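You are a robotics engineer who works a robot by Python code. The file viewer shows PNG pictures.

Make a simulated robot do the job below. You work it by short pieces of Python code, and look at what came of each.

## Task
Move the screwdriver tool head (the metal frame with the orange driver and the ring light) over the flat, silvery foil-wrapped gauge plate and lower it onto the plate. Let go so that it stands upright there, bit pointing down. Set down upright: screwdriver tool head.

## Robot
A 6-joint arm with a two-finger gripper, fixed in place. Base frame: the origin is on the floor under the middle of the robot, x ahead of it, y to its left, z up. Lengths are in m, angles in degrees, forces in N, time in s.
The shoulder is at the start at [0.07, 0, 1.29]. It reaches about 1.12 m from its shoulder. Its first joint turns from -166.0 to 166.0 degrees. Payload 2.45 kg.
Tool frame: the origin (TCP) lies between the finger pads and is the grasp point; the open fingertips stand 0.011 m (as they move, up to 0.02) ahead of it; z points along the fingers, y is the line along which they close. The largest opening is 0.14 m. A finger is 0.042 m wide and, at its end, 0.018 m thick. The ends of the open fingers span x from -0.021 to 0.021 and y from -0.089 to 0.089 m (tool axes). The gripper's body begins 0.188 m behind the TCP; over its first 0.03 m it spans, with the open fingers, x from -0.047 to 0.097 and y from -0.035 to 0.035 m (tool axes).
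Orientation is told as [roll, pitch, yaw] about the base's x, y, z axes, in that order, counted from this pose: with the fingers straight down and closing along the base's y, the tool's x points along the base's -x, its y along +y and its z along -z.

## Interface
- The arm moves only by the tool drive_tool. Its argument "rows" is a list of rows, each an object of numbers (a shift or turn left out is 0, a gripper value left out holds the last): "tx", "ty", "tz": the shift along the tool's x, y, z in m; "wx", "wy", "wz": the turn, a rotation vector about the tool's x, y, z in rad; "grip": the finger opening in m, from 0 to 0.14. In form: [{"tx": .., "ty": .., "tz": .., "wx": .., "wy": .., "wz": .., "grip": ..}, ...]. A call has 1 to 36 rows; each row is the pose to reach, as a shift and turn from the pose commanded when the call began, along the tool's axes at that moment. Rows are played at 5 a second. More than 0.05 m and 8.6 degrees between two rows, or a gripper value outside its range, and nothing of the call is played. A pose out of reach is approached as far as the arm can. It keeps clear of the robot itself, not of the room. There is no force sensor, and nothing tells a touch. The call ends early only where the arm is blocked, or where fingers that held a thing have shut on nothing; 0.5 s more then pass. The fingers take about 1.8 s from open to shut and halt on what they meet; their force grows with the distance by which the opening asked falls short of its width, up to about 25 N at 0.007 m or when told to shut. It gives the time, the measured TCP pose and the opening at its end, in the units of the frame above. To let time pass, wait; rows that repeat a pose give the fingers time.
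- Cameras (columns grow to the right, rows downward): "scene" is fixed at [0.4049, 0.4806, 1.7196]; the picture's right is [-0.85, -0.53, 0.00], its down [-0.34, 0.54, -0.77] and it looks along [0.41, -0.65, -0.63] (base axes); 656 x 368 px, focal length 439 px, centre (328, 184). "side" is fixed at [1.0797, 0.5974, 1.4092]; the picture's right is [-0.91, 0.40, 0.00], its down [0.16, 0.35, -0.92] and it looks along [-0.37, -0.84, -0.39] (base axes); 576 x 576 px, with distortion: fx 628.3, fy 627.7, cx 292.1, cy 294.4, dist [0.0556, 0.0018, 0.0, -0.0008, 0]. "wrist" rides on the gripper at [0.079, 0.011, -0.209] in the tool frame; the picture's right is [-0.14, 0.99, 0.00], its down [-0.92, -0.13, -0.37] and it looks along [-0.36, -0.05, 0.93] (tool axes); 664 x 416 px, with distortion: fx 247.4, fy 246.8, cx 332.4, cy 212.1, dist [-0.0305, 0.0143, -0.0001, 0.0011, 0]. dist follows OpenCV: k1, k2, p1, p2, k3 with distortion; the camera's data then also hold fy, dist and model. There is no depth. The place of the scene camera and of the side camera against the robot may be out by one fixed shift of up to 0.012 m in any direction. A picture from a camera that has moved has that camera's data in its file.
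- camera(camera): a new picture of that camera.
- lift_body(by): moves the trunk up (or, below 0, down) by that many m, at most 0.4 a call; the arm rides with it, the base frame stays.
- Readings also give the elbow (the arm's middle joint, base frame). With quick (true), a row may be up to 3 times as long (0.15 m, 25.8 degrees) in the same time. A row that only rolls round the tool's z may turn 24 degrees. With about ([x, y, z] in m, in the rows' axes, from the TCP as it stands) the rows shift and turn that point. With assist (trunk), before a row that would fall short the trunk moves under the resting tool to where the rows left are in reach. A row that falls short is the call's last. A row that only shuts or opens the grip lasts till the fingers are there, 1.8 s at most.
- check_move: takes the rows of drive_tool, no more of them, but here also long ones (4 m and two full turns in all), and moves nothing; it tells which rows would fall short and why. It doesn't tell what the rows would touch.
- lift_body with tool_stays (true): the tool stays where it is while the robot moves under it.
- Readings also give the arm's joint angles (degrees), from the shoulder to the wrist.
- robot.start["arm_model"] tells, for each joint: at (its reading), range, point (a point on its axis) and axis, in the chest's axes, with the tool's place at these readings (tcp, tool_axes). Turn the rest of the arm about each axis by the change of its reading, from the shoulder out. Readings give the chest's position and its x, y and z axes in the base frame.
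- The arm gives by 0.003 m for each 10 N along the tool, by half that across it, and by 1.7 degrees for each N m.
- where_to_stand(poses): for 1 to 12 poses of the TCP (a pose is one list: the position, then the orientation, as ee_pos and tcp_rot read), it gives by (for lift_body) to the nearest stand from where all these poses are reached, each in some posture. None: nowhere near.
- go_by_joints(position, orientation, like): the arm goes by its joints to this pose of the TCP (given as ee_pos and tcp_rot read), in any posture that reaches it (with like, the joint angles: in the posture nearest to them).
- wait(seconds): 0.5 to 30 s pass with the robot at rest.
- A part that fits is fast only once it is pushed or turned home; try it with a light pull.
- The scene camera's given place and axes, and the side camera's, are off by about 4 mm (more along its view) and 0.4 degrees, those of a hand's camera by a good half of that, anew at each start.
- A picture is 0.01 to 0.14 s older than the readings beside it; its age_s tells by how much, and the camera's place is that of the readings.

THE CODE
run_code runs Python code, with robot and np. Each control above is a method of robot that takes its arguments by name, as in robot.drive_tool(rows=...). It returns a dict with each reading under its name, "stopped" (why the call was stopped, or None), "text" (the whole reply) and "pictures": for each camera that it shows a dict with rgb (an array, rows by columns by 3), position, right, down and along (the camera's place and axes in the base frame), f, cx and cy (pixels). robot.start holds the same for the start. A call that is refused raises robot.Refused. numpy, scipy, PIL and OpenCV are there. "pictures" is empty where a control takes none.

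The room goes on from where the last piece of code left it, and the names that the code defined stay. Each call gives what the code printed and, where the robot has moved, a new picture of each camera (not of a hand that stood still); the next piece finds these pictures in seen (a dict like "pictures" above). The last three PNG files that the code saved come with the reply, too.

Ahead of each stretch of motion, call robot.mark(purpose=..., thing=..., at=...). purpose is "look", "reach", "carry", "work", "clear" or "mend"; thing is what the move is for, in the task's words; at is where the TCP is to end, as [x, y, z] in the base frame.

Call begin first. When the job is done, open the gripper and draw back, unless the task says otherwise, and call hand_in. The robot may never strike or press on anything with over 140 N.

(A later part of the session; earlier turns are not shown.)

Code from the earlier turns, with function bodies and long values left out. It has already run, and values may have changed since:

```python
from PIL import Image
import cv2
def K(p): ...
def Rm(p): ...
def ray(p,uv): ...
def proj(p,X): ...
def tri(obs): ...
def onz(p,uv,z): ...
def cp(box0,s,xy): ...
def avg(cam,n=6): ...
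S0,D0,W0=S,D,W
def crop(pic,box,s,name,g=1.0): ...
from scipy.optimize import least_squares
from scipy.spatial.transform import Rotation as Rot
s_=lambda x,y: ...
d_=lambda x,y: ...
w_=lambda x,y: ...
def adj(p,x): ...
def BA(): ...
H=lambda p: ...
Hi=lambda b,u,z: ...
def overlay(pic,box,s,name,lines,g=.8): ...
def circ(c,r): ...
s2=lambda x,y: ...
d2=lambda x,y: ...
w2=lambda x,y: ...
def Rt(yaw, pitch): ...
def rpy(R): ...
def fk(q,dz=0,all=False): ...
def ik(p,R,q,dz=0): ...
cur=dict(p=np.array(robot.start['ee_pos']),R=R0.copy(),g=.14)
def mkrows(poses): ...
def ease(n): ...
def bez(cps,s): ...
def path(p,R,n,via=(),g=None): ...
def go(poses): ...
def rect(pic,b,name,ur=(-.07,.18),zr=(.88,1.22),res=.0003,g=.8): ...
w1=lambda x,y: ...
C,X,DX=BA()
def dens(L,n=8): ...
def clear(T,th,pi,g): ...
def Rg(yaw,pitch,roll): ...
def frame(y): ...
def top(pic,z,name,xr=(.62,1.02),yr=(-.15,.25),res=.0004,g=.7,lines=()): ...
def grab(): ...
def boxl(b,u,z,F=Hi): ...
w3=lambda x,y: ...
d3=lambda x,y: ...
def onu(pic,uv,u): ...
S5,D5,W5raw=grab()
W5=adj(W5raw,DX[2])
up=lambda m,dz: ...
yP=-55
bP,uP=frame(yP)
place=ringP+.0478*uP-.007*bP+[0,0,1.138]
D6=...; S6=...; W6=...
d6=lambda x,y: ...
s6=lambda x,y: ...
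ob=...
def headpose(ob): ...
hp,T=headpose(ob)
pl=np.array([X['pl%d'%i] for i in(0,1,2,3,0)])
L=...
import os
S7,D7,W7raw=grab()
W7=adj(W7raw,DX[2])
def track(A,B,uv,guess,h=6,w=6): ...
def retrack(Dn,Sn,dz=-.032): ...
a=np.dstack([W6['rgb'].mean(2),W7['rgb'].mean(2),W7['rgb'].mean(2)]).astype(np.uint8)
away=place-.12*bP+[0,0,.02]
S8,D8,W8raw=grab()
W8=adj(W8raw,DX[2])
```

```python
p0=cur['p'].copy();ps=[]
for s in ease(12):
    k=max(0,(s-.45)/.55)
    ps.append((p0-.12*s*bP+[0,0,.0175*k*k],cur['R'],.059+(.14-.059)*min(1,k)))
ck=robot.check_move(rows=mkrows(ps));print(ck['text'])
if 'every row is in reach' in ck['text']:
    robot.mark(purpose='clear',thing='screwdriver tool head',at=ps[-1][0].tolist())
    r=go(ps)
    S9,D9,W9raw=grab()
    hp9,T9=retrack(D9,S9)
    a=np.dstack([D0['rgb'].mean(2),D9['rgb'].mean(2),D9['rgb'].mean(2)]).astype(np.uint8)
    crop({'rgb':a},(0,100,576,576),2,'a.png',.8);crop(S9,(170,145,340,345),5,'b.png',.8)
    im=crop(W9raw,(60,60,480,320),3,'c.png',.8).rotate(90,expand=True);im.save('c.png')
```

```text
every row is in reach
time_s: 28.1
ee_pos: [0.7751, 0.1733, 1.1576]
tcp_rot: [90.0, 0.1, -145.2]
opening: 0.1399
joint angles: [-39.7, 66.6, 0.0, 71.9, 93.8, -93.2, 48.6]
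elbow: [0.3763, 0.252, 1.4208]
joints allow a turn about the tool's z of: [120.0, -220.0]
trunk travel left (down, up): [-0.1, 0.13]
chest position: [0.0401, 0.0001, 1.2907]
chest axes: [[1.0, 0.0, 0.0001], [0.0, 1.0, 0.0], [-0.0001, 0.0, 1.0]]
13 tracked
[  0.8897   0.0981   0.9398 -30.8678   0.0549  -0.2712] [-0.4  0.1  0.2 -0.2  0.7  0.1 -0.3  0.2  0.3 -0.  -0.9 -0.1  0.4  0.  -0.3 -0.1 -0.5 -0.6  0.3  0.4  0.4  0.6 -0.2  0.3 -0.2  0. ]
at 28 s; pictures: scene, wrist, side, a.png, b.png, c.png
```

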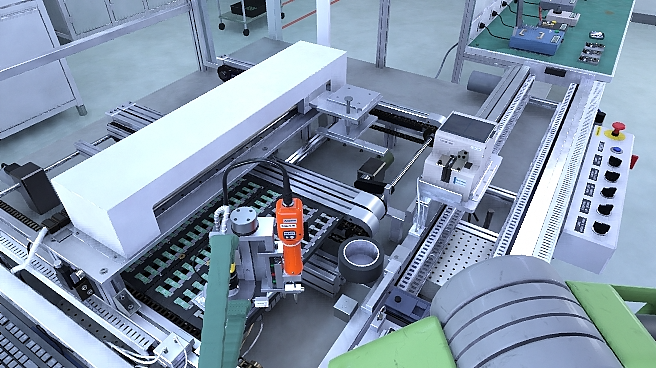

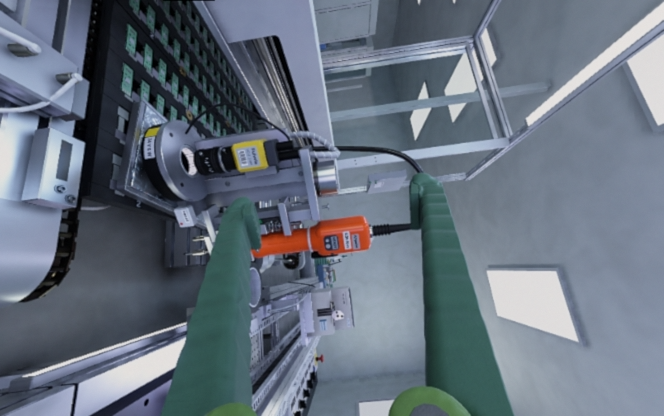

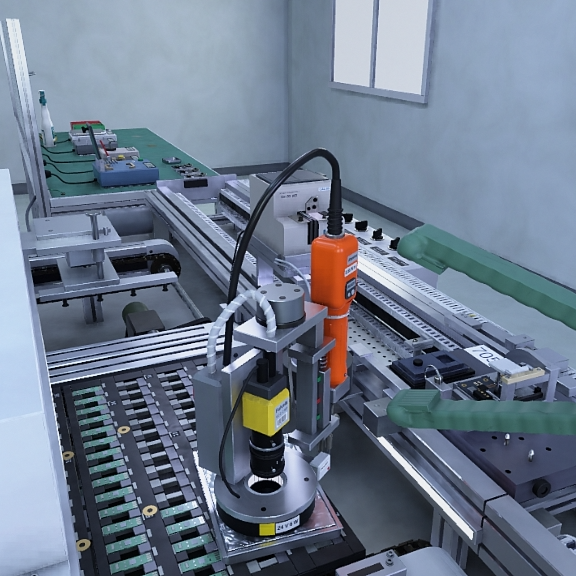

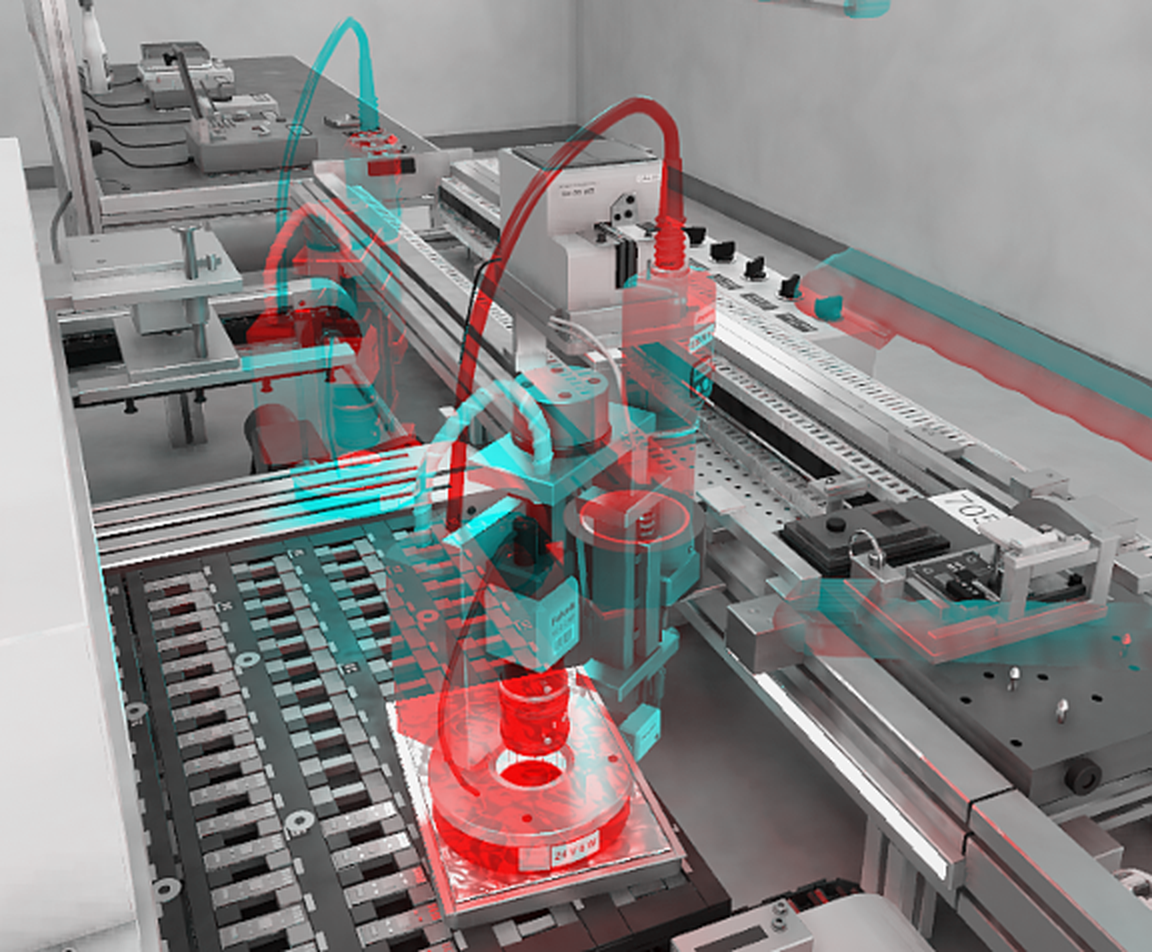

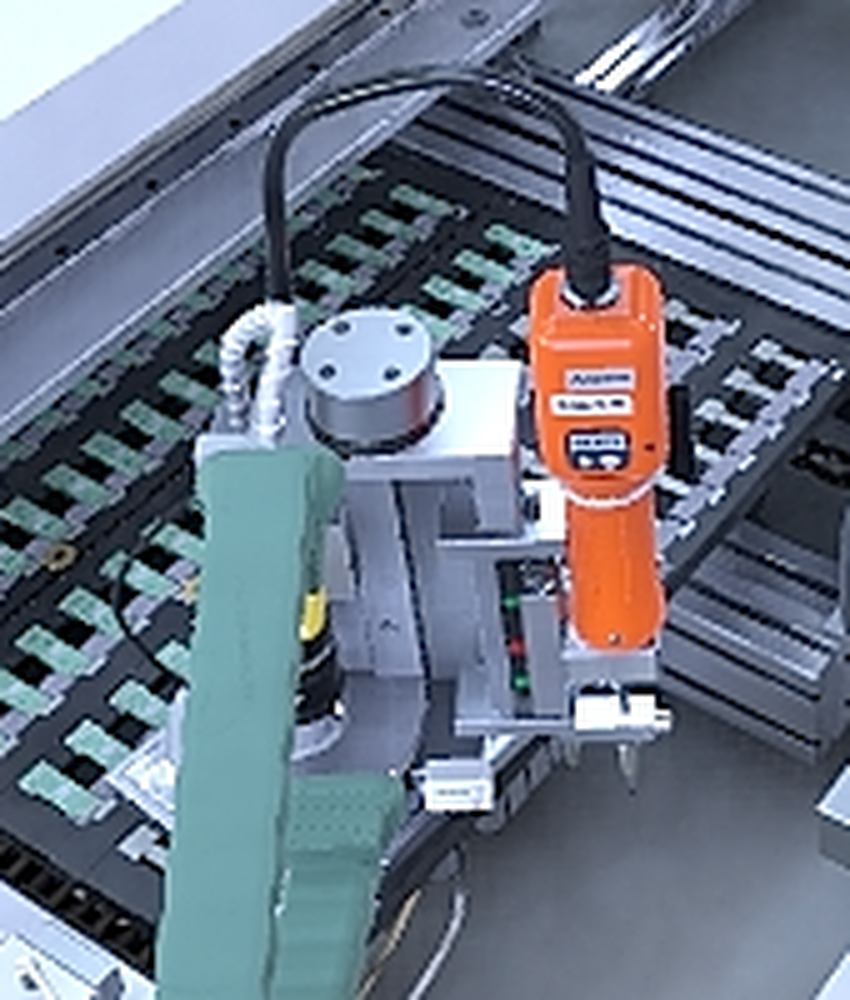

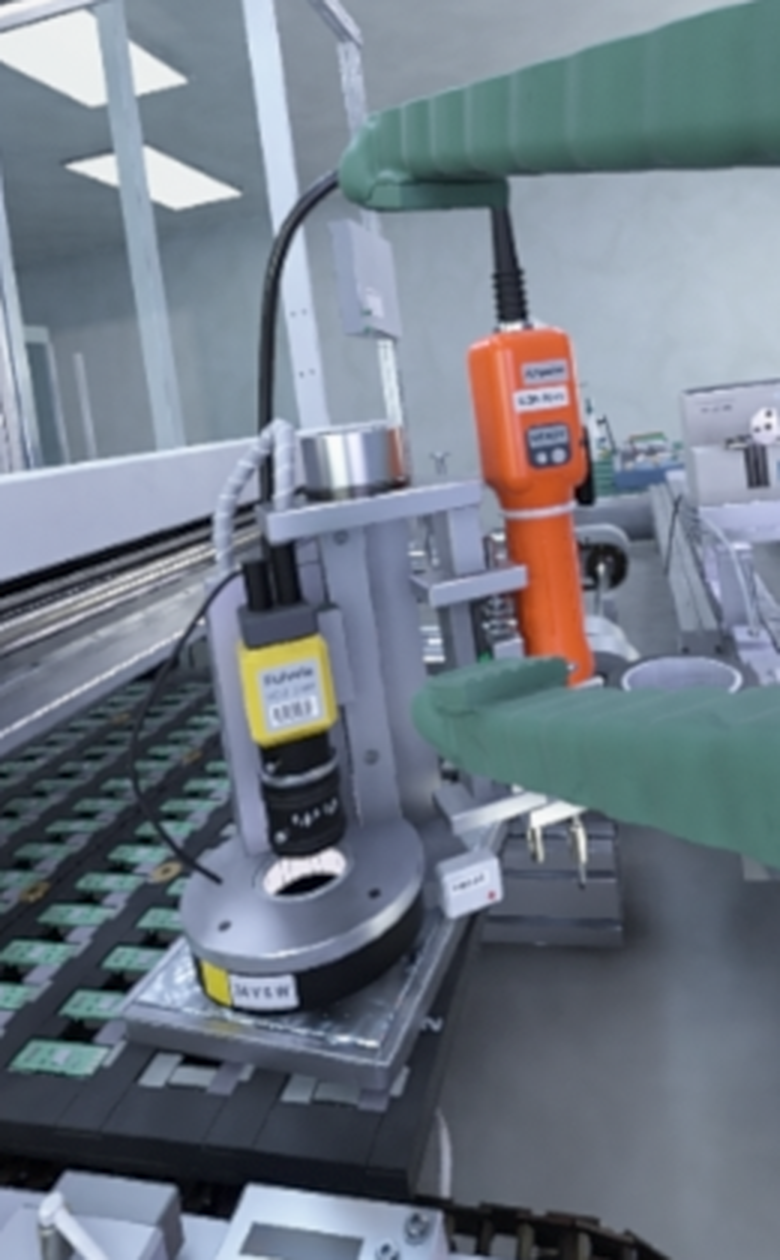

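Request:
hand_in()

```text
Handed in.
```

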